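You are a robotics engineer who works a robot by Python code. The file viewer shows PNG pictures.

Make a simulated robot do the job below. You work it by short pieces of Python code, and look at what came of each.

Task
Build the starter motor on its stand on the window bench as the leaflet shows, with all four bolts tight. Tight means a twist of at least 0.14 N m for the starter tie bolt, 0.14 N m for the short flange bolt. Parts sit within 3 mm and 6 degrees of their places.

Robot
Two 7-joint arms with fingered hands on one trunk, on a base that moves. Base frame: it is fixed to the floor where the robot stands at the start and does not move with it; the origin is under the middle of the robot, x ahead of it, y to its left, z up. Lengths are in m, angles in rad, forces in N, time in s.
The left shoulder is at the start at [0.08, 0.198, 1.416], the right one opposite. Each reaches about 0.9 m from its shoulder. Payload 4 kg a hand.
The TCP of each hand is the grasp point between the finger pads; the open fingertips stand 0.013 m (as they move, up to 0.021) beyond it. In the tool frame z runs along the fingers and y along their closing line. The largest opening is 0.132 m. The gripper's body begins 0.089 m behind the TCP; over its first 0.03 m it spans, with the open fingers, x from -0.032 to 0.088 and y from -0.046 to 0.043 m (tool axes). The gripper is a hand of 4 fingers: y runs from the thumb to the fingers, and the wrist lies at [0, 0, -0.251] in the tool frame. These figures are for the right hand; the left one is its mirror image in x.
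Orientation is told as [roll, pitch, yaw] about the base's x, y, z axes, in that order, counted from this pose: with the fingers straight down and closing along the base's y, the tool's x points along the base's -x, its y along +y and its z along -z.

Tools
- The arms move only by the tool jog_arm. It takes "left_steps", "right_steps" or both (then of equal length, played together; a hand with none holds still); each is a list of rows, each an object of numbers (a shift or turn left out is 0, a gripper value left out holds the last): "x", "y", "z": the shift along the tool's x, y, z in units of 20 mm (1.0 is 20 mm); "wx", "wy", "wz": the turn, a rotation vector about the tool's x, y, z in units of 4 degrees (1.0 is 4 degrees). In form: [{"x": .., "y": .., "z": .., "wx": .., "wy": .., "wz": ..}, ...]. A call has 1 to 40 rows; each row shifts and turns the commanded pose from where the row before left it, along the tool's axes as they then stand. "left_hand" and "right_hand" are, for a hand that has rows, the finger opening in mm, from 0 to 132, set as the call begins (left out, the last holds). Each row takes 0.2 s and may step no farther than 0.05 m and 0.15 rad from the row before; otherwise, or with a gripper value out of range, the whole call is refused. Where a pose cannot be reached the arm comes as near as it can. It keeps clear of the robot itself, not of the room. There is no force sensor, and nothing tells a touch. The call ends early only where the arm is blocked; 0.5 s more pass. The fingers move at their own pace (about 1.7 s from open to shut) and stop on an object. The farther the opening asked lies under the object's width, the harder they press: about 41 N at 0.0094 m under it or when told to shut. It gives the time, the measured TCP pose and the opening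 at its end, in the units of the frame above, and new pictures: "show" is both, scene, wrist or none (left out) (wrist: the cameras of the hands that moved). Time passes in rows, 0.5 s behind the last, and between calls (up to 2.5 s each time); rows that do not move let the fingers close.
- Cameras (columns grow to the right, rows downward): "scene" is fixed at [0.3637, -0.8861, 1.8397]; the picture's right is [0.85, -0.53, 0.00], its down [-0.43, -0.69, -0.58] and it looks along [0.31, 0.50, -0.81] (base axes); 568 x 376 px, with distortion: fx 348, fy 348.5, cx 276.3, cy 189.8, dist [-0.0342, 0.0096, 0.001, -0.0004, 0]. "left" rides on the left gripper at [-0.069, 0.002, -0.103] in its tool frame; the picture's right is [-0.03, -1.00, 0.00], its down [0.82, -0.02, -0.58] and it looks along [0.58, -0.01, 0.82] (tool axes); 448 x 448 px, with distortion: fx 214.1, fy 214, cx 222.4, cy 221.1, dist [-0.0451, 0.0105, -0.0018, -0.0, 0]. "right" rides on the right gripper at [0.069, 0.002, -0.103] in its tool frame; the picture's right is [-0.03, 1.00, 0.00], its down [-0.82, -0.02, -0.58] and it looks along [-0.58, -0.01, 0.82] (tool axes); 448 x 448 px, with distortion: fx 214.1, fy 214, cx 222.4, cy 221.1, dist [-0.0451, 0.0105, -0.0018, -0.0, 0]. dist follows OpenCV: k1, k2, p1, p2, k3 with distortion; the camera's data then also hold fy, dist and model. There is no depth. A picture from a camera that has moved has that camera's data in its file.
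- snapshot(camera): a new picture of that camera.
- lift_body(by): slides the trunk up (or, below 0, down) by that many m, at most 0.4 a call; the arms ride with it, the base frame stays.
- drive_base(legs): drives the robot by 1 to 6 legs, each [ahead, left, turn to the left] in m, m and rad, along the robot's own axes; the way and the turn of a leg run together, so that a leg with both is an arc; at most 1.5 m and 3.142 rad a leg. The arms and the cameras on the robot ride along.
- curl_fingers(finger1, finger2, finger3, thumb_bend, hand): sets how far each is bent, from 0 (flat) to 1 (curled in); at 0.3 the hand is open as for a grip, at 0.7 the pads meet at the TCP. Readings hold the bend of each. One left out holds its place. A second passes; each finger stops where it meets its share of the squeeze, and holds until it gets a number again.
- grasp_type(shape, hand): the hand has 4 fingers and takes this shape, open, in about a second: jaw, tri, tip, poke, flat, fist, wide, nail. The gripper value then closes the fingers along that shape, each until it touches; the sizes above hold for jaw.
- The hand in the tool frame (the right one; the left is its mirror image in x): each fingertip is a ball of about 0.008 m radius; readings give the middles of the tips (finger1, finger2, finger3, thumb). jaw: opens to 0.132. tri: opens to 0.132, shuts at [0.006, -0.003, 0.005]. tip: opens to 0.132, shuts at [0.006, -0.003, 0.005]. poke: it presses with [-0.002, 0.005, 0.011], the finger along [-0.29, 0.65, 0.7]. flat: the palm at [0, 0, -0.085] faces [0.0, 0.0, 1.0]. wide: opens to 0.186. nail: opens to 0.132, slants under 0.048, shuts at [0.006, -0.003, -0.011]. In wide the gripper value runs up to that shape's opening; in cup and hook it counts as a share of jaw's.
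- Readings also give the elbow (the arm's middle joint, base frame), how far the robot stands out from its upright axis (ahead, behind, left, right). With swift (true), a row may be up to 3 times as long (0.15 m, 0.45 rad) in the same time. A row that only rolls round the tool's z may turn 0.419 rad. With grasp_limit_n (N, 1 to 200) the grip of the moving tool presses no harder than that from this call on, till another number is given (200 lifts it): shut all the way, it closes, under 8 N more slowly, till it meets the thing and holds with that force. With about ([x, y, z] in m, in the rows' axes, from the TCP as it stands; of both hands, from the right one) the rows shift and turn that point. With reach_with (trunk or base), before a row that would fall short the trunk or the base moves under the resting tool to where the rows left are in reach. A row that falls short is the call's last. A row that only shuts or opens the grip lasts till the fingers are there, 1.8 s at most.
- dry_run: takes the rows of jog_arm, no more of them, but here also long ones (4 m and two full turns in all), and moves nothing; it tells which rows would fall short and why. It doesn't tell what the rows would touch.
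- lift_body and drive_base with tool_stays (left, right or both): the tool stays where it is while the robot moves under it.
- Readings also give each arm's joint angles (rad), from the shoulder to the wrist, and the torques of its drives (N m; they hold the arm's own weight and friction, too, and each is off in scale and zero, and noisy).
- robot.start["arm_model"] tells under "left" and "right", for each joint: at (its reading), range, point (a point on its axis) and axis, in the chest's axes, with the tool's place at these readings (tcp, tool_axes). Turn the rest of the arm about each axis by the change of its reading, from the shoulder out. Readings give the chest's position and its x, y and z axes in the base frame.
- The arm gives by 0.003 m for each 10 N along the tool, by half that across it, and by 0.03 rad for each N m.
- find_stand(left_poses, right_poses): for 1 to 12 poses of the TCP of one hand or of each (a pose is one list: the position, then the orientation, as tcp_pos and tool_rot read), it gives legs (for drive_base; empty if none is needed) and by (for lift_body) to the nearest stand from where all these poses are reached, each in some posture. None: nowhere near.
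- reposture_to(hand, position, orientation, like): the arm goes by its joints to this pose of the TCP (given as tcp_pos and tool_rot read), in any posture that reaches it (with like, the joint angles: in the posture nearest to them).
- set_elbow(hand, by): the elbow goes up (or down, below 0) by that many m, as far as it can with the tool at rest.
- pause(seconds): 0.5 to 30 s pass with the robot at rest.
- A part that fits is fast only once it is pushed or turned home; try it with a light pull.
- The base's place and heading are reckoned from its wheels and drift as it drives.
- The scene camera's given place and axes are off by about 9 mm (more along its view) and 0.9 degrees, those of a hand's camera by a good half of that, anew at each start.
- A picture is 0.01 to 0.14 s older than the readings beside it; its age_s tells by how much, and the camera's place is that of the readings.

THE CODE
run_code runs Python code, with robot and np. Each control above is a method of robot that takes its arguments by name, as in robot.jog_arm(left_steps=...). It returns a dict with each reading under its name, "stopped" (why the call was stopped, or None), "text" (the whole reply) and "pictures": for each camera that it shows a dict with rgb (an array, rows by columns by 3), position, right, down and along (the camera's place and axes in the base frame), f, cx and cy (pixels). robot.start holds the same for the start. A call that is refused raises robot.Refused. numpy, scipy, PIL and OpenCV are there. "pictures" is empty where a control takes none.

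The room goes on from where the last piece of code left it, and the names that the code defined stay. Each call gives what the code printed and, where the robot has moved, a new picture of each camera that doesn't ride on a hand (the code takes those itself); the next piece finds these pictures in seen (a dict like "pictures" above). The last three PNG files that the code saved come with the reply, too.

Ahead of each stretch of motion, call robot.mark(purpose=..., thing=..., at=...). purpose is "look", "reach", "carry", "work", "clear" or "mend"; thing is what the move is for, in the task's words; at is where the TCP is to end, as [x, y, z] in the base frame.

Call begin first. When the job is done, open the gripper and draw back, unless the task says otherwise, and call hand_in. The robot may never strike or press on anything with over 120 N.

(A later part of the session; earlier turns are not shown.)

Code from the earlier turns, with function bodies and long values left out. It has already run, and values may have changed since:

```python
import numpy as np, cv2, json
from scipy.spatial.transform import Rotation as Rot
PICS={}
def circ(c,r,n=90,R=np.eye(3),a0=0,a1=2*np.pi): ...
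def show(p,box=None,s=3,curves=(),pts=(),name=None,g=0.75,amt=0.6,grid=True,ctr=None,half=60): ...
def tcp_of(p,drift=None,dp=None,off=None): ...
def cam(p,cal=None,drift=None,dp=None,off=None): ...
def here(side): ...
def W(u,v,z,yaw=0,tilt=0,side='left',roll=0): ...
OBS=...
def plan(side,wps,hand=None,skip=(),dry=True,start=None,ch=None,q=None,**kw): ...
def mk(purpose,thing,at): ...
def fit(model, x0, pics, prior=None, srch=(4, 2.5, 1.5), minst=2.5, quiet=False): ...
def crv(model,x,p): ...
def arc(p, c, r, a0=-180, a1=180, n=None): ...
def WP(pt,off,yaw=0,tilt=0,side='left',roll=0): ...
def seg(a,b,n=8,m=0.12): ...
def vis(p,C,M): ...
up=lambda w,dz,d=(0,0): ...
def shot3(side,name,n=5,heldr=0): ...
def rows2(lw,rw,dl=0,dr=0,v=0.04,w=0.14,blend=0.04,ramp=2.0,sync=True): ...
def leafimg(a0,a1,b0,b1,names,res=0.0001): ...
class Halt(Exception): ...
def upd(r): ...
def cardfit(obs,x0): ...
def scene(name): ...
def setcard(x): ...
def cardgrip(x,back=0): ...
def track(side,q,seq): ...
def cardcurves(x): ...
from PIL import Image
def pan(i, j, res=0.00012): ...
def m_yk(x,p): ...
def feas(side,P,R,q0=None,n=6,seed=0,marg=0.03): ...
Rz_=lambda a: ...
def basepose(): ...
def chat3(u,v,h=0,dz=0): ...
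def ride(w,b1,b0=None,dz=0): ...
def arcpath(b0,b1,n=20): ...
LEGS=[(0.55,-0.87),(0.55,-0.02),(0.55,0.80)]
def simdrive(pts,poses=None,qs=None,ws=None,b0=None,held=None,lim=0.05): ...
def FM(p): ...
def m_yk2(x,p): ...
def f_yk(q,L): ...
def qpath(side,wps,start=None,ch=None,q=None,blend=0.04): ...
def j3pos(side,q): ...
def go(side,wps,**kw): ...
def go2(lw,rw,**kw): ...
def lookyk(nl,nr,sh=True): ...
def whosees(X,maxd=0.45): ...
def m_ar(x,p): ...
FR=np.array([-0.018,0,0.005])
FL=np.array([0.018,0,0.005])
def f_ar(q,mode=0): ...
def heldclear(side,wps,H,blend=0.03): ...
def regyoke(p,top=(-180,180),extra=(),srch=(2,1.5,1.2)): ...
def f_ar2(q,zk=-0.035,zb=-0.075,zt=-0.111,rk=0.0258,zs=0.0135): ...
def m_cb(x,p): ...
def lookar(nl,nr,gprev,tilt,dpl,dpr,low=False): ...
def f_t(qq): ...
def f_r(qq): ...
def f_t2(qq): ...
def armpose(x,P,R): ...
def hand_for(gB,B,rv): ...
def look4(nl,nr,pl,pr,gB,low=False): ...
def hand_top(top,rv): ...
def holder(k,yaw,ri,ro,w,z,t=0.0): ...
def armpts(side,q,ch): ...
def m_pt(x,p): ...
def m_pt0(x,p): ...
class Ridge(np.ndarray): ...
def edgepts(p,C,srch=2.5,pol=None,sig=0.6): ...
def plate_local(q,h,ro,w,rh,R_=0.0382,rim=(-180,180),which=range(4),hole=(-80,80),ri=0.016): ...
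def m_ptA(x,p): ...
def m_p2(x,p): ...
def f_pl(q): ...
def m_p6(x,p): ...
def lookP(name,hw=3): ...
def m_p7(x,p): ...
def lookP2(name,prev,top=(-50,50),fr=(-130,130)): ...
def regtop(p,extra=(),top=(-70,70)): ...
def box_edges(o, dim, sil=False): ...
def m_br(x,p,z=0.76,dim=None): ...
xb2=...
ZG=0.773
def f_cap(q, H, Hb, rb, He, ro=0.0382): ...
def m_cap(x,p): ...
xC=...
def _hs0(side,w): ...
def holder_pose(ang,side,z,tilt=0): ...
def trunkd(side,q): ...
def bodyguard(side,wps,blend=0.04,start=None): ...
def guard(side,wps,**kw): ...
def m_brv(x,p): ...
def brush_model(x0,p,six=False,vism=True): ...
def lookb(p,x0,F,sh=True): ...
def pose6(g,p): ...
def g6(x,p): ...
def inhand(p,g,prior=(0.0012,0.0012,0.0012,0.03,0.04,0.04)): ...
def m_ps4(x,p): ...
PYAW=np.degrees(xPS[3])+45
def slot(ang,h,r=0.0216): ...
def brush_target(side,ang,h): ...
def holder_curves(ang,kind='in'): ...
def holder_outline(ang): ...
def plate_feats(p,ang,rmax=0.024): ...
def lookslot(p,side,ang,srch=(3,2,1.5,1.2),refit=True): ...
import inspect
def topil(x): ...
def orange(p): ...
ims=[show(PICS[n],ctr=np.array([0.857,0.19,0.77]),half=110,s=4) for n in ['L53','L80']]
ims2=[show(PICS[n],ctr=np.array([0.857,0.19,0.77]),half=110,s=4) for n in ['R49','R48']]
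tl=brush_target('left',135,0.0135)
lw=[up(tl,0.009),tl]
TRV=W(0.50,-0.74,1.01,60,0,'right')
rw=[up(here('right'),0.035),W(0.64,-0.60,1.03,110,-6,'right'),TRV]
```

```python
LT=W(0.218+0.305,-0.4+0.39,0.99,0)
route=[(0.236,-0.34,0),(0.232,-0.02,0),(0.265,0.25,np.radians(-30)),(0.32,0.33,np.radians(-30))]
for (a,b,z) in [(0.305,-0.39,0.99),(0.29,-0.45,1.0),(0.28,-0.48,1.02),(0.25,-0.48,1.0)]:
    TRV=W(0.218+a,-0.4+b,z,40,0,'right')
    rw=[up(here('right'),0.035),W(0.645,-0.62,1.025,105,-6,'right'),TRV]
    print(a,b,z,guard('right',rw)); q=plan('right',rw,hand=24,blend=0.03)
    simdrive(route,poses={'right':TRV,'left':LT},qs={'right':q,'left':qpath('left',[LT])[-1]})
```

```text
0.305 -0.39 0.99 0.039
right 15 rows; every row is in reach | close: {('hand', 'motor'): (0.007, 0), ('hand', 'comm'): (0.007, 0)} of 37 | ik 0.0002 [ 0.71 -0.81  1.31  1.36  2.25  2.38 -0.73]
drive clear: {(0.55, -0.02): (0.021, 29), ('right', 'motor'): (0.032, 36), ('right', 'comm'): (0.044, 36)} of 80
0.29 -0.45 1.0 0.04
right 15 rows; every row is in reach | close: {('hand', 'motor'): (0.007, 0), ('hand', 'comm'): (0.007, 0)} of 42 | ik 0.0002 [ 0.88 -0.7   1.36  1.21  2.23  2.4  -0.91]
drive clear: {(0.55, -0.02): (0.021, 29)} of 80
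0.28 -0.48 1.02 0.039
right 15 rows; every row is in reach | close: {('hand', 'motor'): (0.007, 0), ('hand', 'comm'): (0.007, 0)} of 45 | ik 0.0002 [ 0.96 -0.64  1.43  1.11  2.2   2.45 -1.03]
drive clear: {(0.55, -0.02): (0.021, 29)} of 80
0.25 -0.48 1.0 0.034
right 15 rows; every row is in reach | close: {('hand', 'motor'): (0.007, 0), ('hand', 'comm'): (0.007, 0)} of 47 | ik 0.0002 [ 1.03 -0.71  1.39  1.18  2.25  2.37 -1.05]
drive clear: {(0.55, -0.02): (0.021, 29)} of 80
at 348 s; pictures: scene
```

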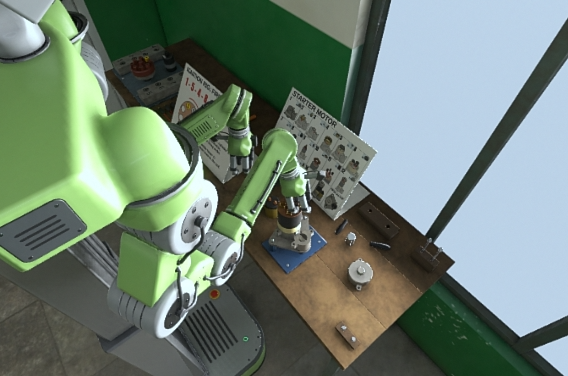

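```python
TRV=W(0.218+0.29,-0.4-0.45,1.0,40,0,'right')
rw=[up(here('right'),0.035),W(0.645,-0.62,1.025,105,-6,'right'),TRV]
Q=qpath('right',rw); print(np.round([trunkd('right',q) for q in Q],3)); print(Q[::4].round(2))
for mid in [W(0.68,-0.66,1.015,100,-6,'right'),W(0.68,-0.74,1.01,85,0,'right')]:
  for end in [(0.29,-0.47,0.99),(0.30,-0.50,0.98)]:
    TRV=W(0.218+end[0],-0.4+end[1],end[2],40,0,'right')
    rw=[up(here('right'),0.028),mid,TRV]
    Q=qpath('right',rw); print(np.round([trunkd('right',q) for q in Q[::3]],3))
```

```text
[0.122 0.122 0.121 0.118 0.115 0.112 0.108 0.105 0.101 0.098 0.094 0.091 0.087 0.083 0.08  0.076 0.072 0.069 0.065 0.061 0.058 0.054 0.051 0.048
 0.045 0.043 0.041 0.04  0.04  0.041 0.042 0.045 0.047 0.05  0.054 0.057 0.061 0.064 0.068 0.072 0.076 0.081]
[[-0.41 -0.6   1.33  1.11  2.18  2.12 -1.17]
 [-0.34 -0.64  1.42  1.12  2.13  2.23 -1.21]
 [-0.22 -0.68  1.45  1.13  2.13  2.3  -1.19]
 [-0.08 -0.69  1.47  1.13  2.14  2.35 -1.18]
 [ 0.05 -0.73  1.48  1.15  2.14  2.39 -1.15]
 [ 0.17 -0.78  1.46  1.22  2.16  2.39 -1.1 ]
 [ 0.3  -0.82  1.45  1.26  2.17  2.39 -1.06]
 [ 0.44 -0.83  1.43  1.29  2.19  2.39 -1.02]
 [ 0.58 -0.81  1.41  1.29  2.21  2.39 -0.99]
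 [ 0.72 -0.77  1.39  1.26  2.22  2.39 -0.96]
 [ 0.85 -0.72  1.37  1.22  2.23  2.39 -0.92]]
[0.122 0.116 0.107 0.099 0.094 0.091 0.086 0.077 0.068 0.061 0.058 0.06  0.065 0.073 0.083]
[0.122 0.116 0.107 0.099 0.094 0.091 0.086 0.079 0.072 0.067 0.066 0.068 0.074 0.082 0.091 0.101]
[0.122 0.116 0.106 0.097 0.09  0.087 0.087 0.093 0.098 0.096 0.087 0.081 0.078 0.078 0.082 0.087]
[0.122 0.116 0.106 0.098 0.091 0.087 0.087 0.092 0.099 0.099 0.093 0.089 0.087 0.089 0.092 0.098 0.104]
at 348 s; pictures: none, as the robot has not moved
```

```python
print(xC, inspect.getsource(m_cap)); 
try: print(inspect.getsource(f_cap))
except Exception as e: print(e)
CH=W(xC[0],xC[1],0.835,40.4,0,'right')
rw=[up(here('right'),0.03),W(0.70,-0.64,1.0,95,-4,'right'),up(CH,0.05),CH]
print(guard('right',rw)); plan('right',rw,hand=96,blend=0.03); plan('right',rw[:2],hand=24,blend=0.03)
for dl in (3,5): go2(lw,rw,dl=dl,test=True,blend=0.02,rh=96)
```

```text
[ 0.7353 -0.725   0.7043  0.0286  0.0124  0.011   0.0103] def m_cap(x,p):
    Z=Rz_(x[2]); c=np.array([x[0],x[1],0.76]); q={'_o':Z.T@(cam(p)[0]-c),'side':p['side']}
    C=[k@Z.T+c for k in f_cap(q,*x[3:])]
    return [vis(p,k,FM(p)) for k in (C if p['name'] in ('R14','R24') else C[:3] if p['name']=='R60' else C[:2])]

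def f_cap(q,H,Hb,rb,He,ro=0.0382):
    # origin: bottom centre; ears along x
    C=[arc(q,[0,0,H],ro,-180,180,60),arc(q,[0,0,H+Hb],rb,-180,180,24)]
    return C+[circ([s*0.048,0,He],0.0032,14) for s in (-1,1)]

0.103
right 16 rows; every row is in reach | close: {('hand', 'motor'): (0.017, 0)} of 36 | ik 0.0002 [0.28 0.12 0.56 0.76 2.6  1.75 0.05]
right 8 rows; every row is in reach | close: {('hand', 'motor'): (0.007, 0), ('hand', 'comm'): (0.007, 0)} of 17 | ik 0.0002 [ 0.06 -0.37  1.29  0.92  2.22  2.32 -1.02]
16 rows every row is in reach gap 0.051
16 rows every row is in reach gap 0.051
at 348 s; pictures: scene
```

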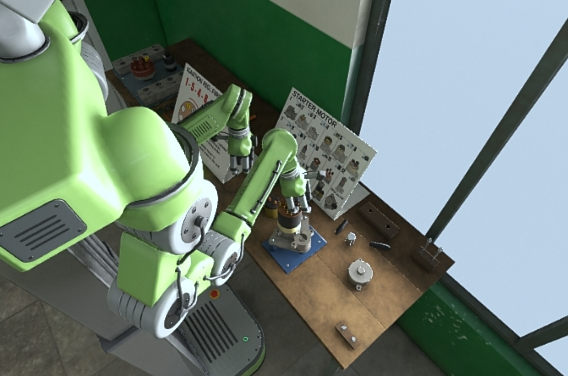

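```python
mk('carry','carbon brush',tl[0])
r=go2(lw,rw,dl=5,blend=0.02,rh=96)
```

```text
left 16 rows; at [ 0.6159 -0.4457  0.9942] err mm [0.8 1.5 0.8] deg [-0.13  0.08 -0.07] grip 0.0231 q [-0.634, -0.208, 0.904, 1.281, 2.093, 2.613, 0.344] t 352.0
right 16 rows; at [ 0.7358 -0.7255  0.8337] err mm [ 0.6 -0.5 -1.3] deg [-0.03  0.01  0.02] grip 0.095 q [0.274, 0.124, 0.539, 0.81, 2.59, 1.775, 0.037] t 352.0
at 352 s; pictures: scene
```

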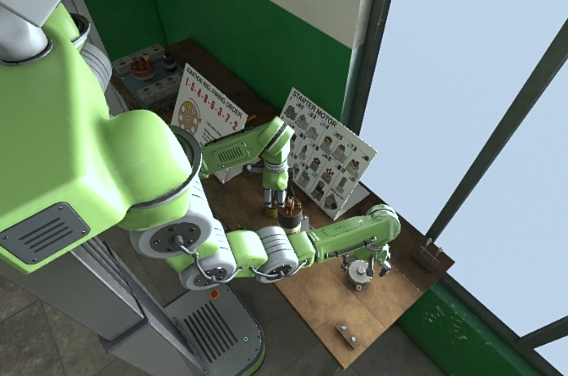

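```python
p=shot3('left','L125'); l,Z=lookslot(p,'left',135)
p=shot3('right','R88'); 
show(p,s=2,curves=crv(m_cap,xC,p),name='b.png');
```

```text
reg L125 [ 0.9  0.2 -0.   0.  -0.  -0. ] rms px 0.41 68
brush foot: radial 21.73  side -2.23  height 14.21 | by grip [21.53 -2.23 14.27] | yaw 0.2 tilt [0.5 0.6] [-0.05, 12.55, 12.06, 4.13, -0.02, -0.1, 0.1]
b.png R88 box (0, 0, 448, 448) s 2
at 352 s; pictures: a.png, b.png
```

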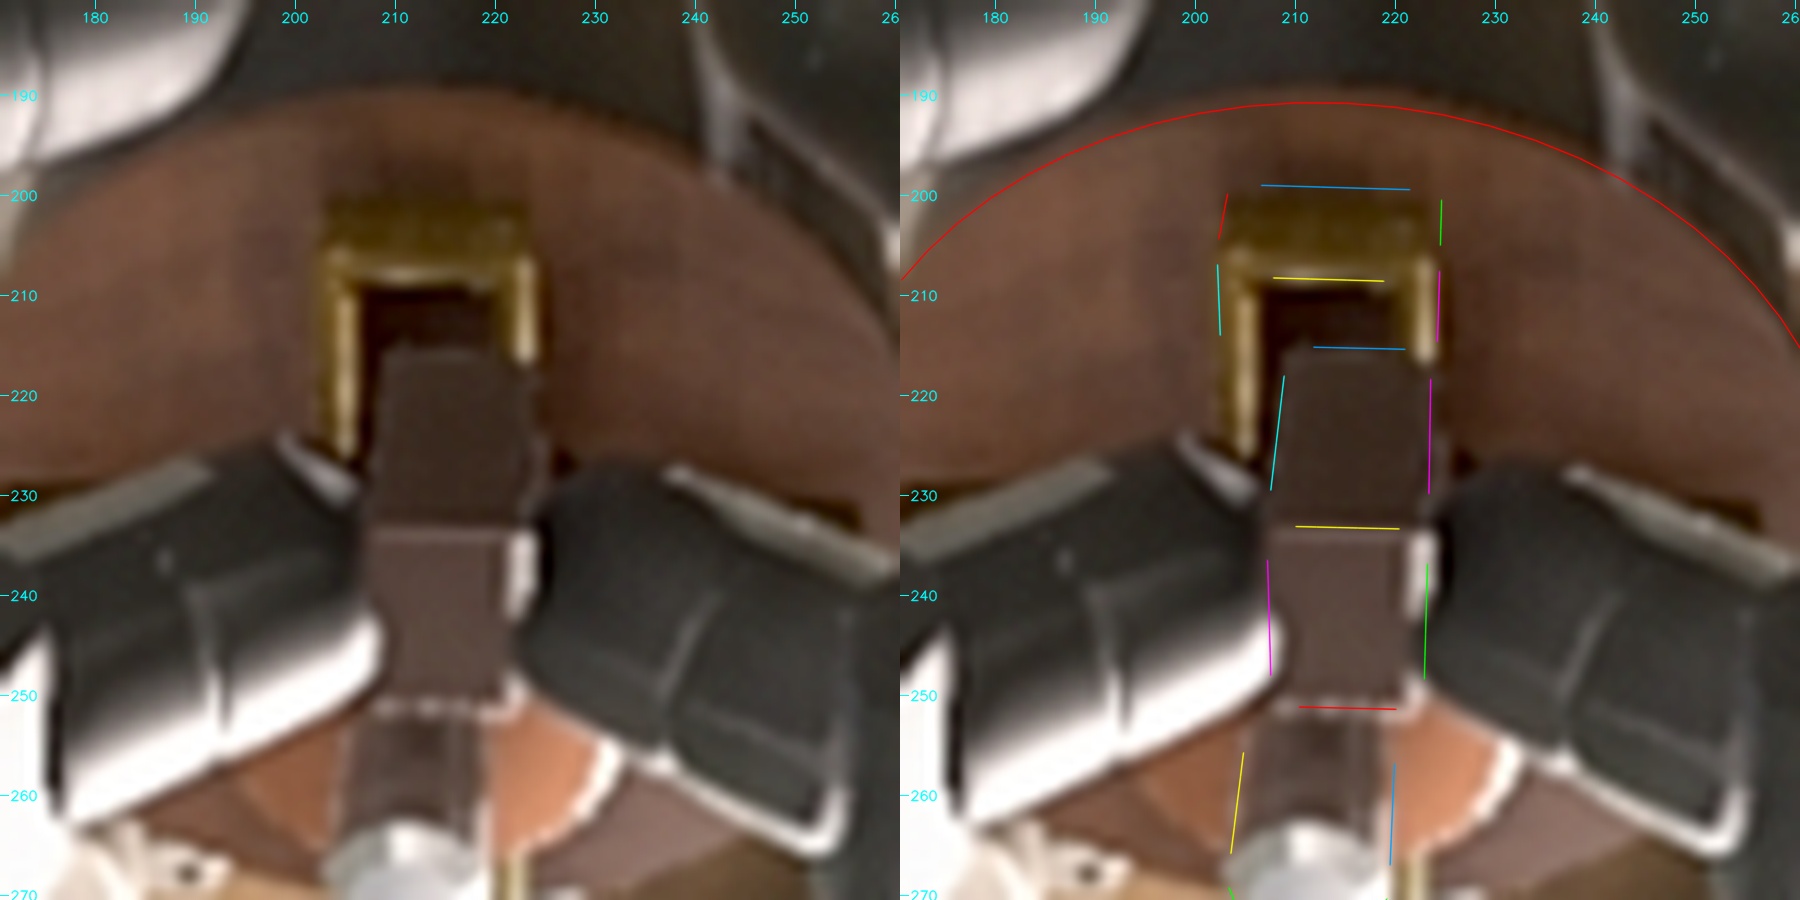

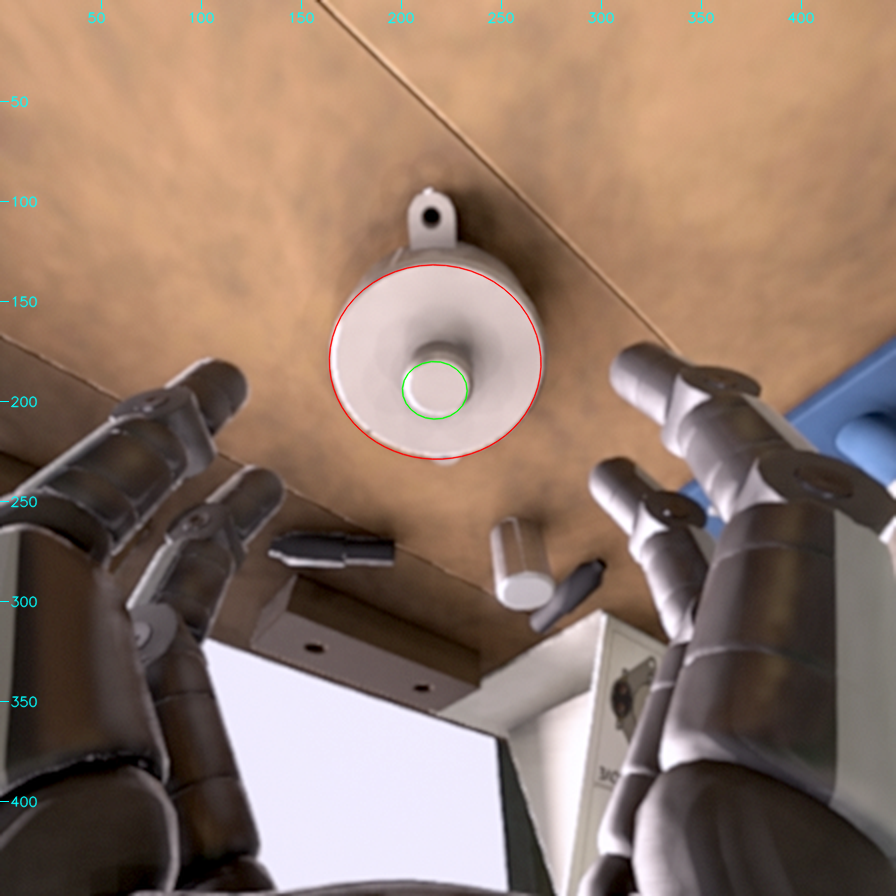

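```python
def capcurves(c,Z,p,H=0.0286,Hb=0.0124,rb=0.011,He=0.0103,re=0.0085,rh=0.0035,both=False):
    q={'_o':Z.T@(cam(p)[0]-c),'side':p['side']}
    C=[arc(q,[0,0,H],0.0382,-180,180,60),arc(q,[0,0,H+Hb],rb,-180,180,24)]
    for s in ((-1,1) if both else (np.sign(q['_o'][0]),)):
        C+=[circ([s*0.048,0,He],rh,14)]+[seg([s*0.041,t*re,He],[s*0.048,t*re,He],5,0.1) for t in (-1,1)]
        a=np.radians(np.linspace(-80,80,10)); C+=[np.c_[s*(0.048+re*np.cos(a)),re*np.sin(a),np.full(10,He)]]
    return [vis(p,k@Z.T+c,FM(p)) for k in C]
def m_cap2(x,p): return capcurves(np.array([x[0],x[1],0.76]),Rz_(x[2]),p,*x[3:])
p=PICS['R88']
x=fit(m_cap2,np.r_[xC[:7],0.008,0.0035],[p],prior=[0.003,0.003,0.05,0.001,0.001,0.001,0.002,0.002,0.001],srch=(4,3,2,1.5))
print(x,np.degrees(x[2])); xC2=x
a=show(p,ctr=[x[0],x[1],0.78],half=75,s=6,curves=crv(m_cap2,x,p)); b=show(PICS['R84'],ctr=[x[0],x[1],0.78],half=45,s=10)
Image.fromarray(np.hstack([a,b])).save('a.png')
```

```text
fit [ 734.2 -725.2  701.6   28.3   12.4   10.8    8.7    8.     3.2] +- [0.14 0.14 3.22 0.29 0.41 0.14 1.46 0.12 0.13] rms px 0.34 n 117
[ 0.7342 -0.7252  0.7016  0.0283  0.0124  0.0108  0.0087  0.008   0.0032] 40.19719371337958
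at 352 s; pictures: a.png
```

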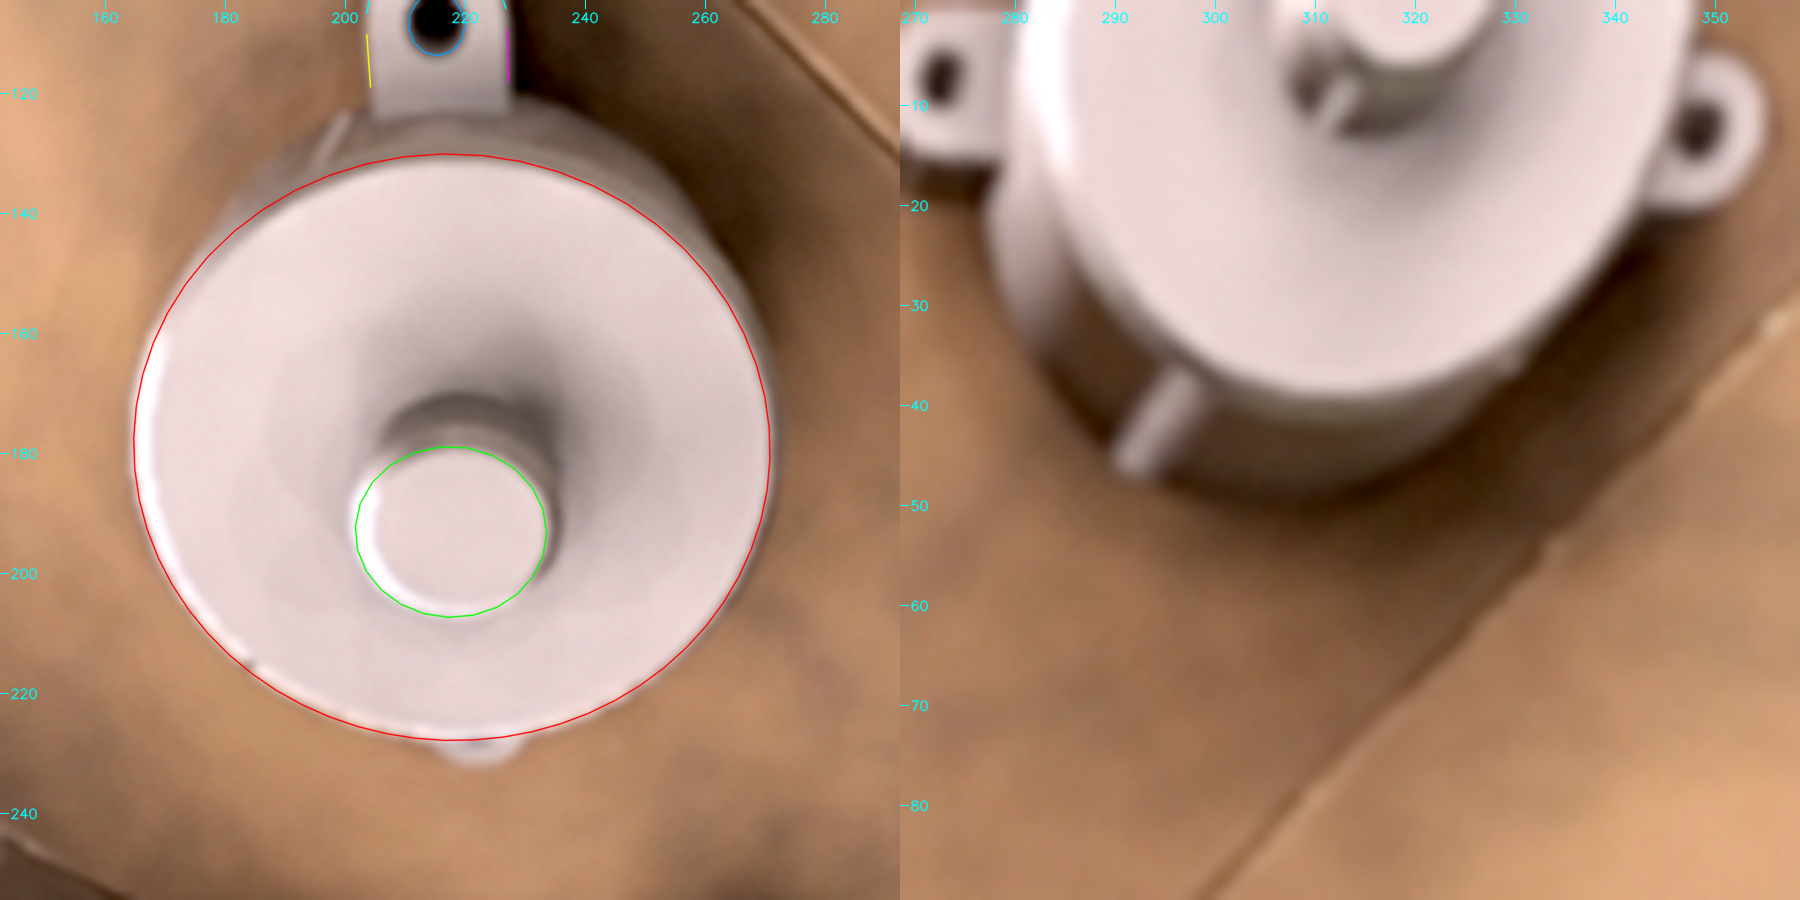

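```python
Z=Rz_(np.radians(135+PYAW)); P,R=here('left')
lw=[(P+Z@np.array([-0.0001,0.0019,-0.004]),R)]
CG=W(xC2[0],xC2[1],0.7835,40.2,0,'right')
mk('reach','end cap',CG[0])
r=go2(lw,[CG],v=0.015,blend=0.002)
```

```text
left 6 rows; at [ 0.6143 -0.448   0.9882] err mm [-1.2 -1.  -2. ] deg [ 0.13 -0.02 -0.05] grip 0.0231 q [-0.641, -0.197, 0.873, 1.292, 2.112, 2.588, 0.372] t 353.6
right 6 rows; at [ 0.7344 -0.7273  0.7837] err mm [ 0.2 -2.1  0.2] deg [0.05 0.09 0.28] grip 0.095 q [0.278, 0.239, 0.372, 0.703, 2.679, 1.564, 0.122] t 353.6
at 354 s; pictures: scene
```

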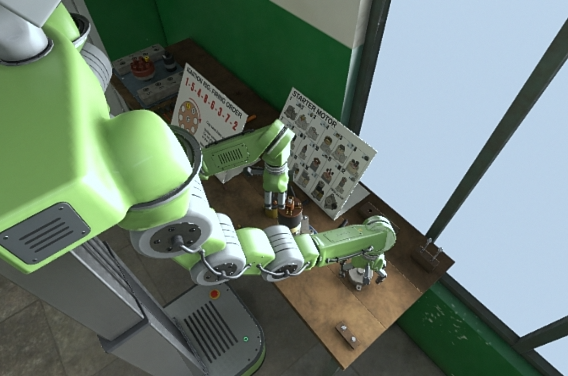

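```python
p=shot3('left','L126'); l,Z=lookslot(p,'left',135)
p=shot3('right','R89'); 
x=fit(m_cap2,xC2,[p],prior=[0.003,0.003,0.05,0.0003,0.0003,0.0002,0.002,0.0002,0.0002],srch=(4,3,2,1.5))
P,R=tcp_of(p); print((R.T@(np.array([x[0],x[1],0.76])-P)*1000).round(2),np.degrees(x[2])); xC3=x
show(p,s=2,curves=crv(m_cap2,x,p),name='b.png');
```

```text
reg L126 [ 1.   0.3 -0.2  0.   0.   0. ] rms px 0.44 64
brush foot: radial 20.99  side 0.10  height 8.06 | by grip [20.98  0.36  8.04] | yaw -0.3 tilt [0.3 0.9] [0.02, 11.87, 12.61, 4.69, 0.02, 0.04, 0.04]
fit [ 735.  -724.6  714.6   28.    12.4   10.6    6.4    8.1    3.4] +- [0.11 0.14 2.88 0.16 0.2  0.11 0.89 0.09 0.09] rms px 0.35 n 114
[-2.24  1.62 23.73] 40.94511908447366
b.png R89 box (0, 0, 448, 448) s 2
at 354 s; pictures: a.png, b.png
```

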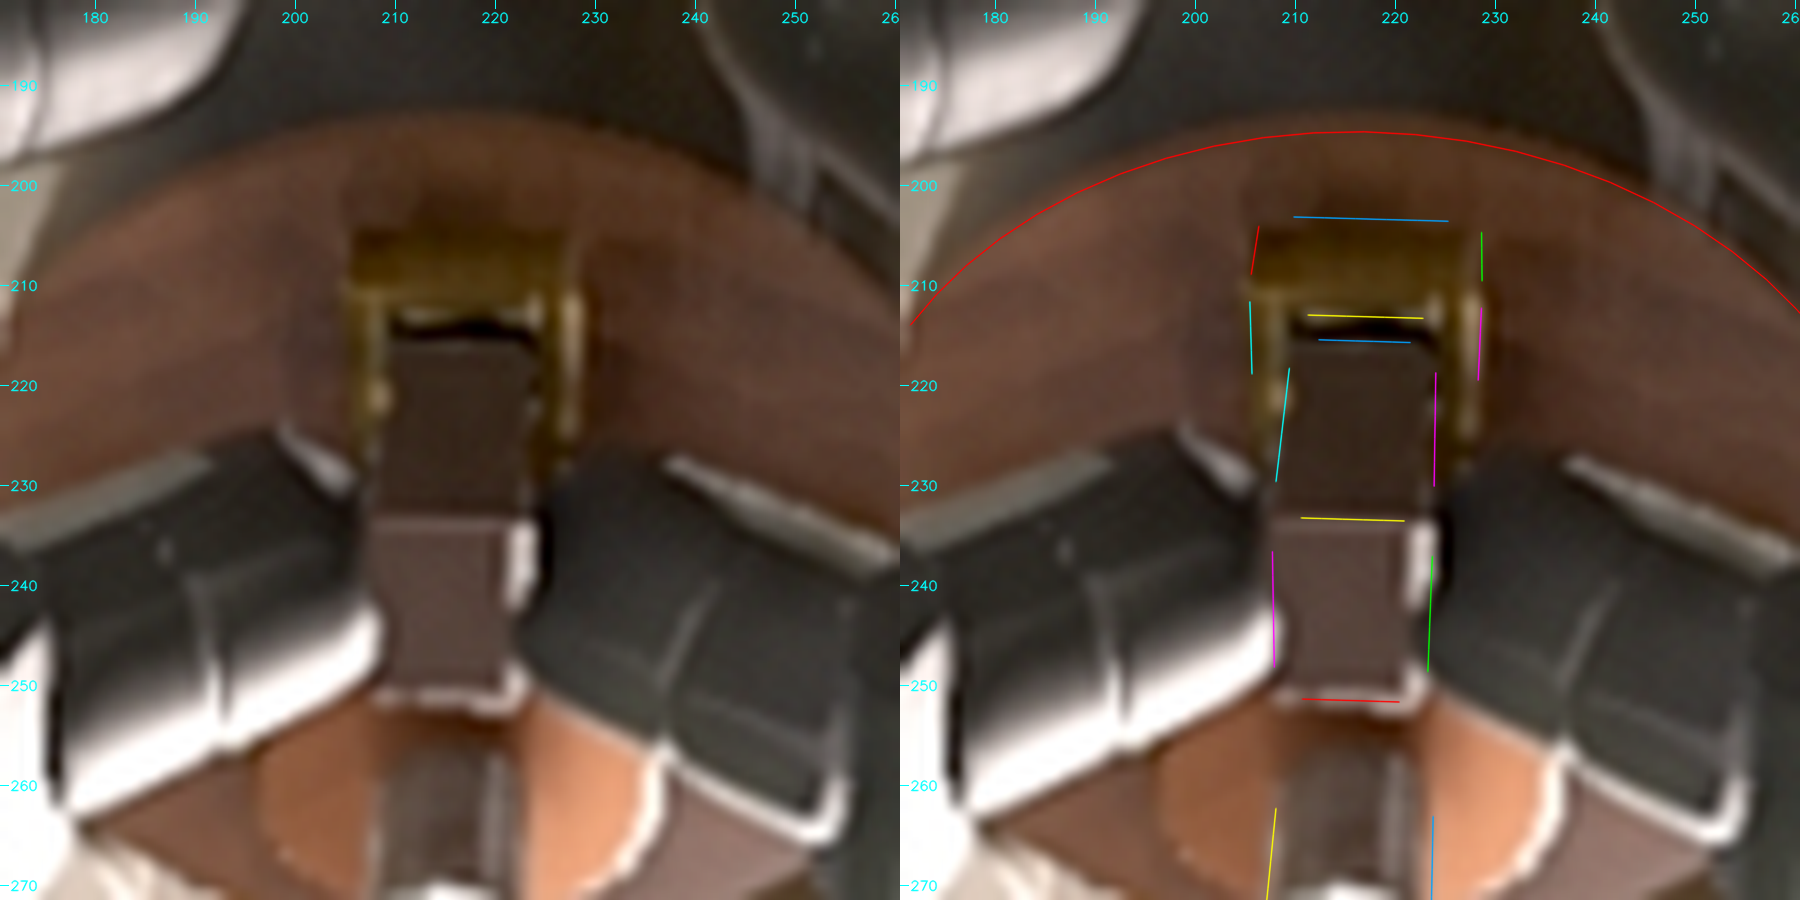

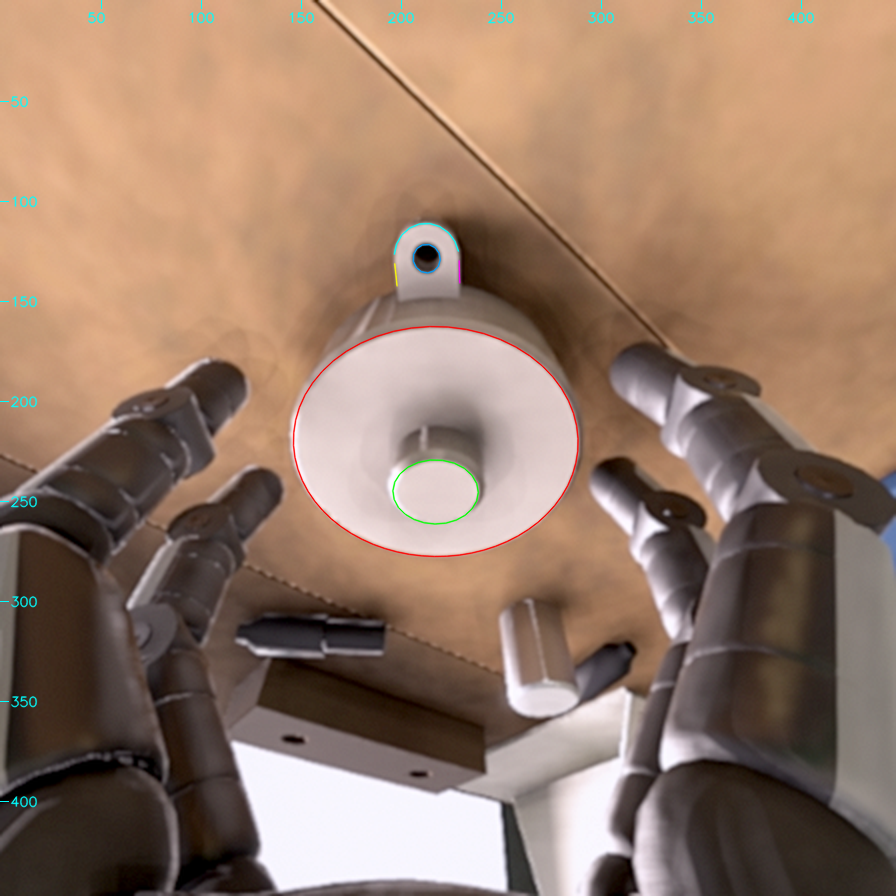

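```python
P,R=here('left'); Q,S=here('right')
mk('carry','carbon brush',P+[0,0,-0.0062])
r=go2([(P+np.array([0,0,-0.0062]),R)],[(Q+np.array([0.0005,0.0018,0]),S)],v=0.004,blend=0.002)
```

```text
left 4 rows; at [ 0.6138 -0.4475  0.9812] err mm [-1.5  0.3 -0.6] deg [-0.02  0.06  0.05] grip 0.0231 q [-0.642, -0.187, 0.841, 1.299, 2.135, 2.56, 0.394] t 354.7
right 4 rows; at [ 0.7343 -0.7266  0.7832] err mm [-0.6 -1.1 -0.6] deg [-0.17 -0.01 -0.01] grip 0.095 q [0.274, 0.237, 0.372, 0.705, 2.679, 1.564, 0.126] t 354.7
at 355 s; pictures: scene
```

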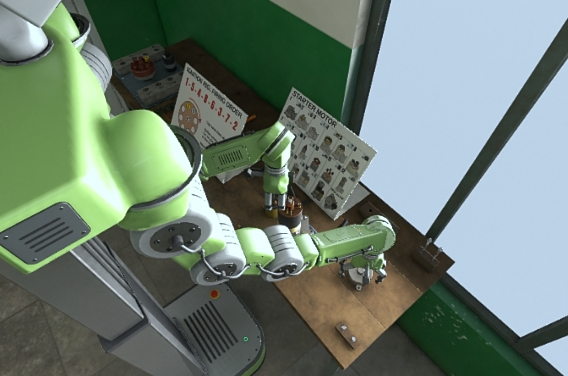

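```python
p=shot3('left','L127'); l,Z=lookslot(p,'left',135)
p=shot3('right','R90'); 
x=fit(m_cap2,xC3,[p],prior=[0.003,0.003,0.05,0.0003,0.0003,0.0002,0.002,0.0002,0.0002],srch=(4,3,2,1.5))
P,R=tcp_of(p); print((R.T@(np.array([x[0],x[1],0.76])-P)*1000).round(2),np.degrees(x[2])); xC3=x
```

```text
reg L127 [ 1.8 -0.6 -0.1  0.  -0.  -0. ] rms px 0.36 58
brush foot: radial 20.86  side 0.57  height 0.99 | by grip [20.52  0.59  1.13] | yaw 0.1 tilt [0.4 0.2] [-0.21, 12.05, 12.31, 4.88, 0.07, -0.12, 0.09]
fit [ 734.9 -724.9  719.8   27.3   12.3   10.5    4.4    8.2    3.5] +- [0.1  0.13 2.95 0.16 0.19 0.11 0.84 0.09 0.09] rms px 0.35 n 118
[-1.64  0.96 23.15] 41.24349852981373
at 355 s; pictures: a.png
```

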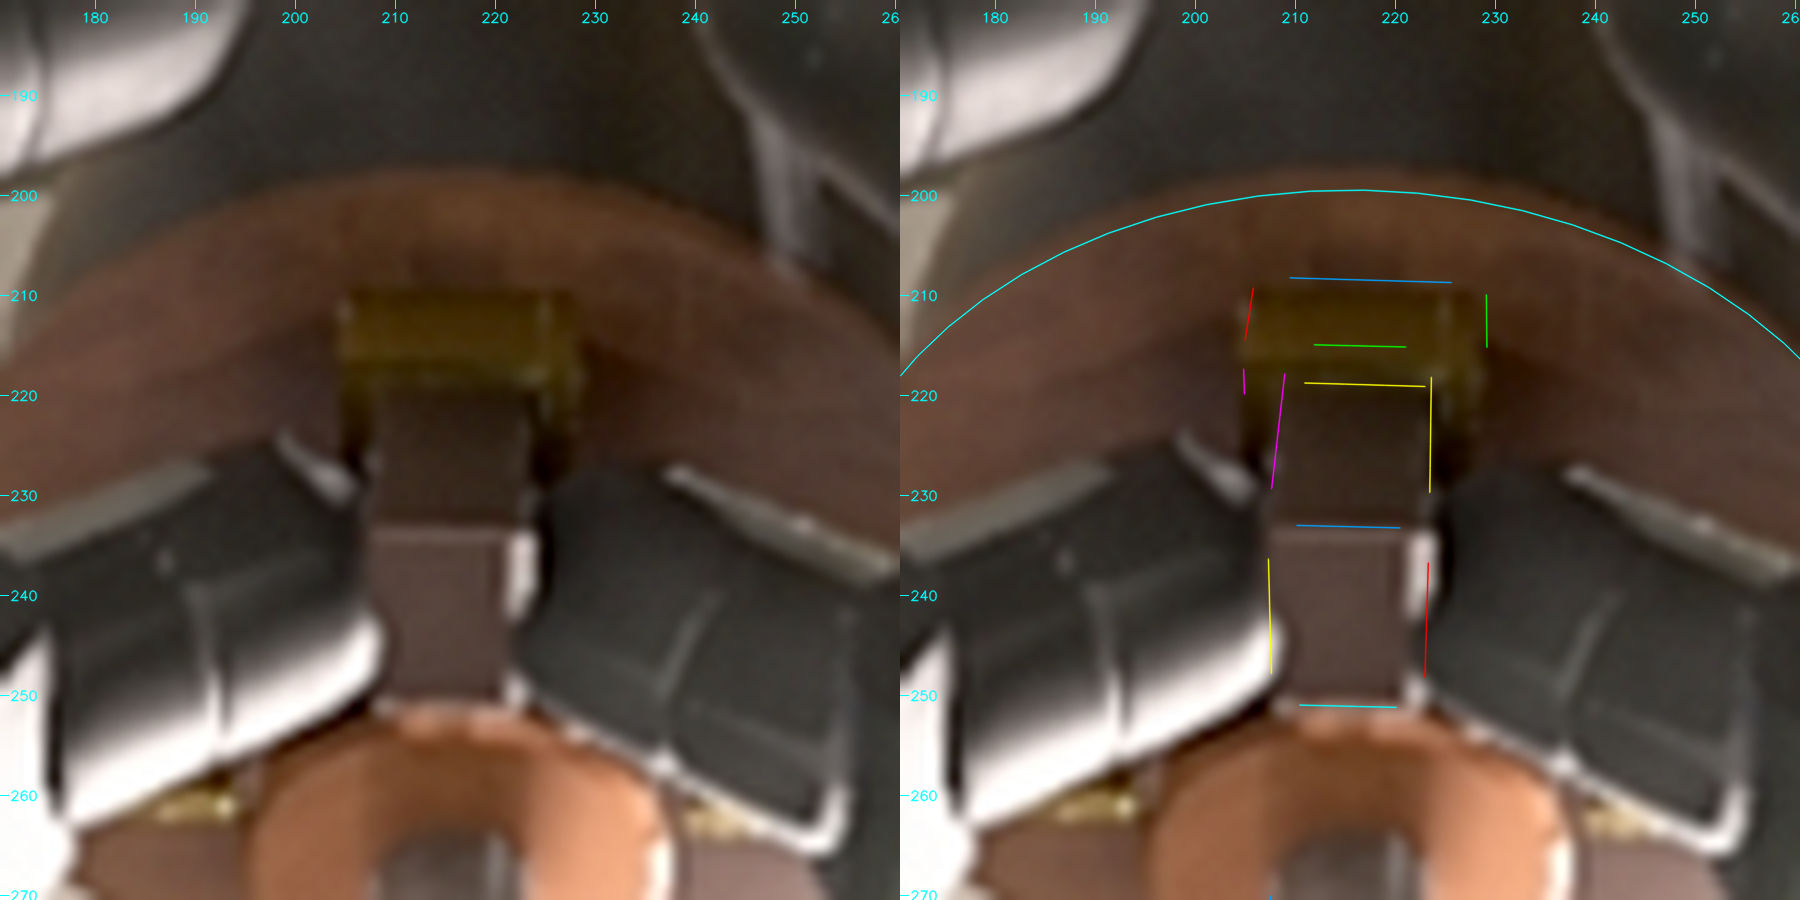

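```python
mk('reach','end cap',here('right')[0])
r=upd(robot.jog_arm(left_steps=[{'z':0.}],right_steps=[{'z':0.}],left_hand=22.,right_hand=0.,grasp_limit_n=20))
for s in ('left','right'): print(s,r[s+'_fingertips'],r[s+'_grip_width'],r[s+'_shape'])
print(r['t'])
```

```text
left [[-0.018, 0.018, 0.0049], [0.0182, 0.0125, 0.003], [0.0184, -0.0116, 0.0026], [-0.0195, -0.02, 0.0056]] 0.0203 jaw
right [[0.0178, 0.0397, 0.0051], [-0.0185, 0.039, 0.0046], [-0.018, -0.0397, 0.0052], [0.0193, -0.0398, 0.0049]] 0.0624 jaw
356.9
at 357 s; pictures: scene
```

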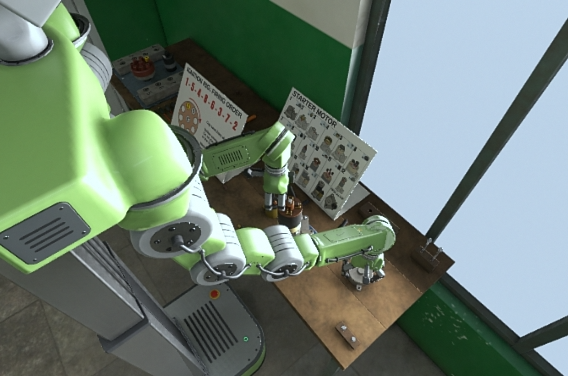

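```python
p=shot3('left','L128'); a=show(p,ctr=slot(135,0.01)[0],half=45,s=10)
p=shot3('right','R91'); 
def m_cap3(x,p): return capcurves(np.array([x[0],x[1],x[3]]),Rz_(x[2]),p,0.0283,0.0124,0.0107,x[4],0.008,0.0033)
x=fit(m_cap3,np.r_[here('right')[0][:2],xC3[2],0.76,0.008],[p],prior=[0.002,0.002,0.05,0.0005,0.002],srch=(4,3,2,1.5))
P,R=tcp_of(p); print((R.T@(np.array([x[0],x[1],x[3]])-P)*1000).round(2),np.degrees(x[2])); xC4=x
GC=(R.T@(np.array([x[0],x[1],x[3]])-P),R.T@Rz_(x[2]))
b=show(p,ctr=[x[0],x[1],0.78],half=112,s=4,curves=crv(m_cap3,x,p))
Image.fromarray(np.hstack([a[:896,:896],b])).save('a.png')
print(xb2,FL,FR,ZG)
```

```text
fit [ 735.1 -726.2  708.6  759.4    8. ] +- [0.13 0.14 3.26 0.18 0.8 ] rms px 0.38 n 95
[-0.89 -0.09 23.55] 40.59803656968179
[ 0.5875 -0.1533  1.6955] [0.018 0.    0.005] [-0.018  0.     0.005] 0.773
at 357 s; pictures: a.png
```

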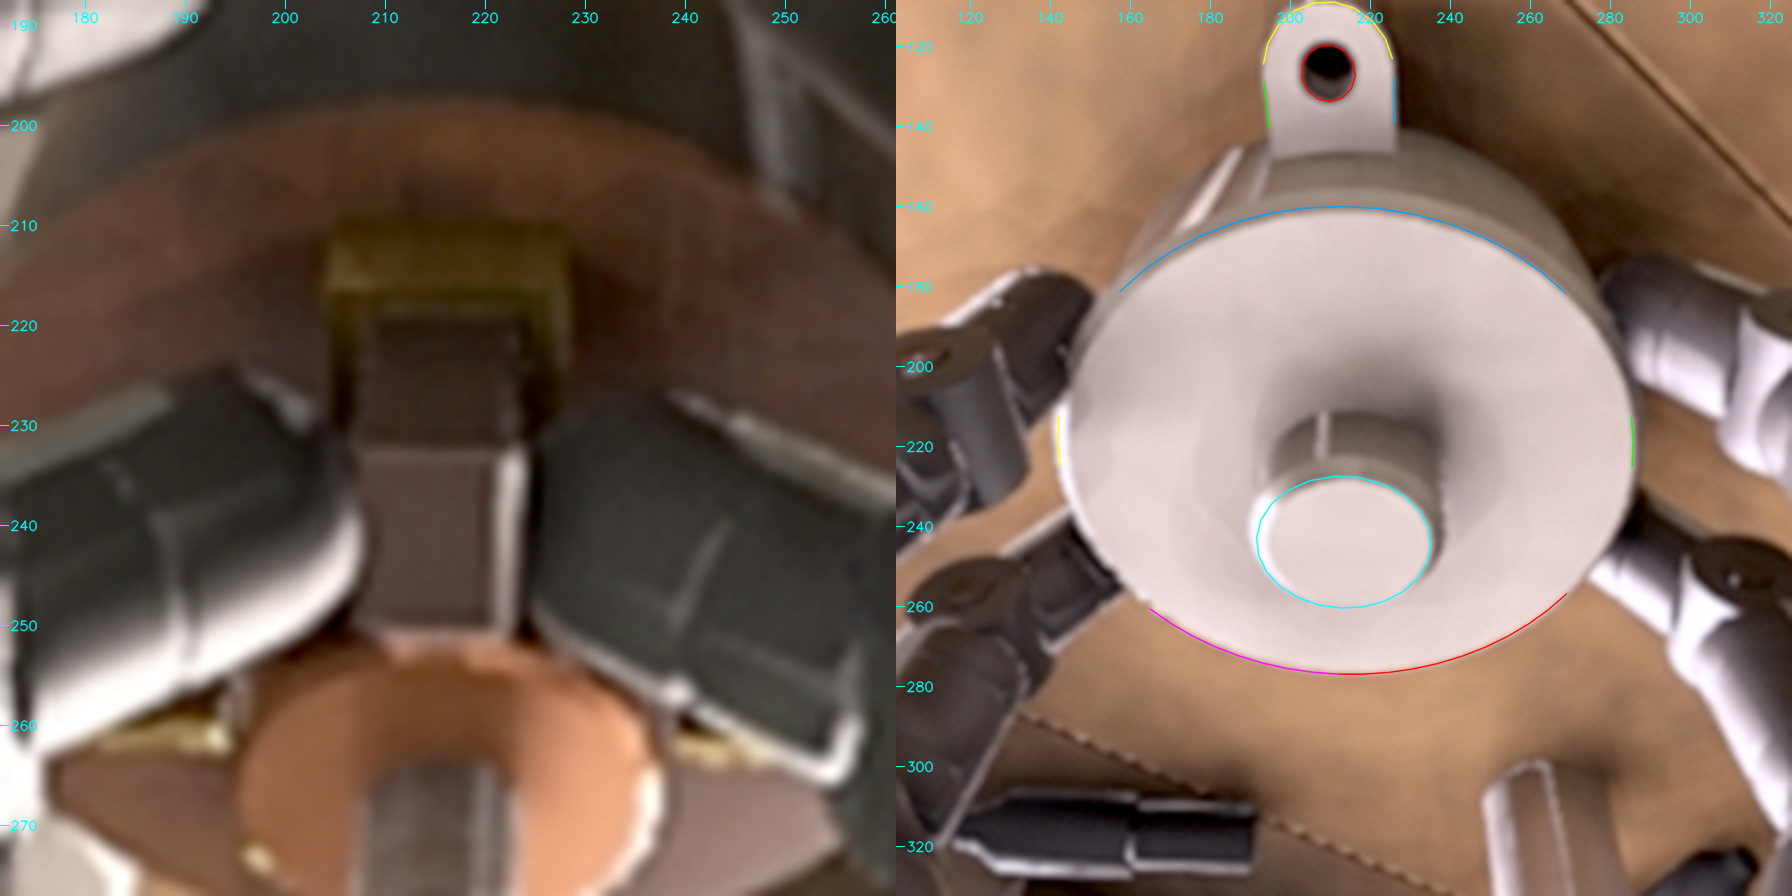

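```python
for k in ('cap','capboss','capear1','capear2'): OBS.pop(k,None)
HC=np.array([np.r_[GC[0]+GC[1]@np.array([0.024*np.cos(a),0.024*np.sin(a),0.014]),0.016] for a in np.linspace(0,6.28,9)[:-1]]+[np.r_[GC[0]+GC[1]@np.array([s*0.048,0,0.005]),0.009] for s in (-1,1)])
g2=WP([xb2[0],xb2[1],ZG],FL,np.degrees(xb2[2]))
lw=[up(here('left'),0.035),W(0.59,-0.30,0.99,25),up(g2,0.09),up(g2,0.024)]
TRV=W(0.218+0.255,-0.4-0.54,0.98,20,0,'right')
rw=[up(here('right'),0.05),W(0.66,-0.84,0.93,30,0,'right'),TRV]
print(guard('left',lw),guard('right',rw)); plan('left',lw,hand=22,blend=0.025); q=plan('right',rw,hand=63,blend=0.025); heldclear('right',rw,HC)
go2(lw,rw,test=True,blend=0.025)
simdrive(route,poses={'right':TRV,'left':LT},qs={'right':q,'left':qpath('left',[LT])[-1]},held={'right':HC},lim=0.08)
```

```text
0.121 0.115
left 22 rows; every row is in reach | close: {('hand', 'motor'): (0.006, 0), ('hand', 'comm'): (0.006, 0), ('hand', 'card'): (0.01, 42), ('hand', 'bench'): (0.029, 42)} of 43 | ik 0.0002 [ 0.12 -0.15 -0.01  1.72  2.53  1.9   2.54]
right 13 rows; every row is in reach | close: {('hand', 'bench'): (0.02, 0)} of 43 | ik 0.0002 [ 1.11 -0.4   1.18  1.08  2.26  2.36 -0.76]
held clear {'bench': (0.0, 0)}
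22 rows every row is in reach gap 0.2
drive clear: {(0.55, -0.02): (0.021, 29), ('left', 'card'): (0.076, 60)} of 80
at 357 s; pictures: scene
```

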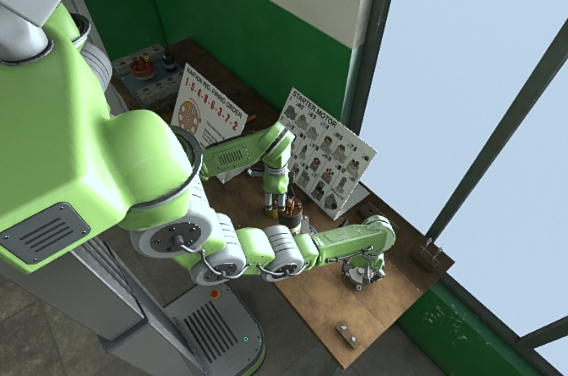

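```python
lw=[up(here('left'),0.035),W(0.59,-0.30,0.99,25),up(g2,0.09,(-0.004,-0.006)),up(g2,0.03)]
mk('reach','carbon brush',g2[0])
r=go2(lw,rw,lh=25,blend=0.025,ramp=3.0)
```

```text
left 23 rows; at [ 0.5886 -0.1705  0.8098] err mm [-1.2  0.7  1.8] deg [-0.23 -0.29  0.25] grip 0.0237 q [0.127, -0.264, 0.213, 1.628, 2.527, 1.915, 2.529] t 362.0
right 23 rows; at [ 0.4711 -0.9388  0.9803] err mm [-1.9  1.2  0.3] deg [ 0.49 -0.01 -0.09] grip 0.062 q [1.101, -0.386, 1.143, 1.124, 2.222, 2.421, -0.805] t 362.0
at 362 s; pictures: scene
```

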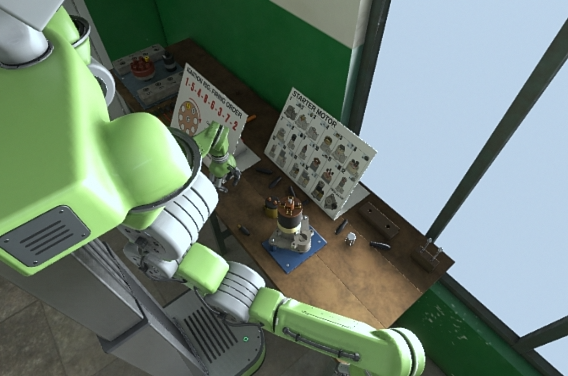

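```python
p=shot3('left','L129'); x,a=lookb(p,xb2,FL); xb2n=x
b=show(p,s=2)
Image.fromarray(np.hstack([a,b[:800,:800]])).save('a.png')
p=shot3('right','R92'); 
def m_cap6(x,p):
    Z=Rot.from_rotvec([x[4],x[5],0]).as_matrix()@Rz_(x[3]); return capcurves(x[:3],Z,p,0.0283,0.0124,0.0107,0.008,0.008,0.0033)
x0=pose6(GC,p); x=fit(m_cap6,x0,[p],prior=(0.001,0.001,0.001,0.03,0.02,0.02),srch=(3,2,1.5)); g=g6(x,p); print((g[0]*1000).round(2),np.degrees(Rot.from_matrix(g[1]@GC[1].T).as_rotvec()).round(2),p['tips'])
show(p,s=2,curves=crv(m_cap6,x,p),name='b.png');
```

```text
fit [ 585.9 -152.1 1732.4] +- [ 0.16  0.26 29.81] rms px 0.2 n 39
L129 pinch point off (tool mm) [ 0.78 -0.43 31.68] yaw 99.3
fit [ 472.  -938.   956.8  355.     1.4    6.7] +- [0.18 0.19 0.2  4.07 5.68 3.87] rms px 0.41 n 96
[-1.1   0.24 23.49] [ 0.29  0.66 -0.3 ] [[ 0.0178  0.0397  0.0051]
 [-0.0187  0.0397  0.0047]
 [-0.0182 -0.0393  0.005 ]
 [ 0.0193 -0.0398  0.0049]]
b.png R92 box (0, 0, 448, 448) s 2
at 362 s; pictures: a.png, b.png
```

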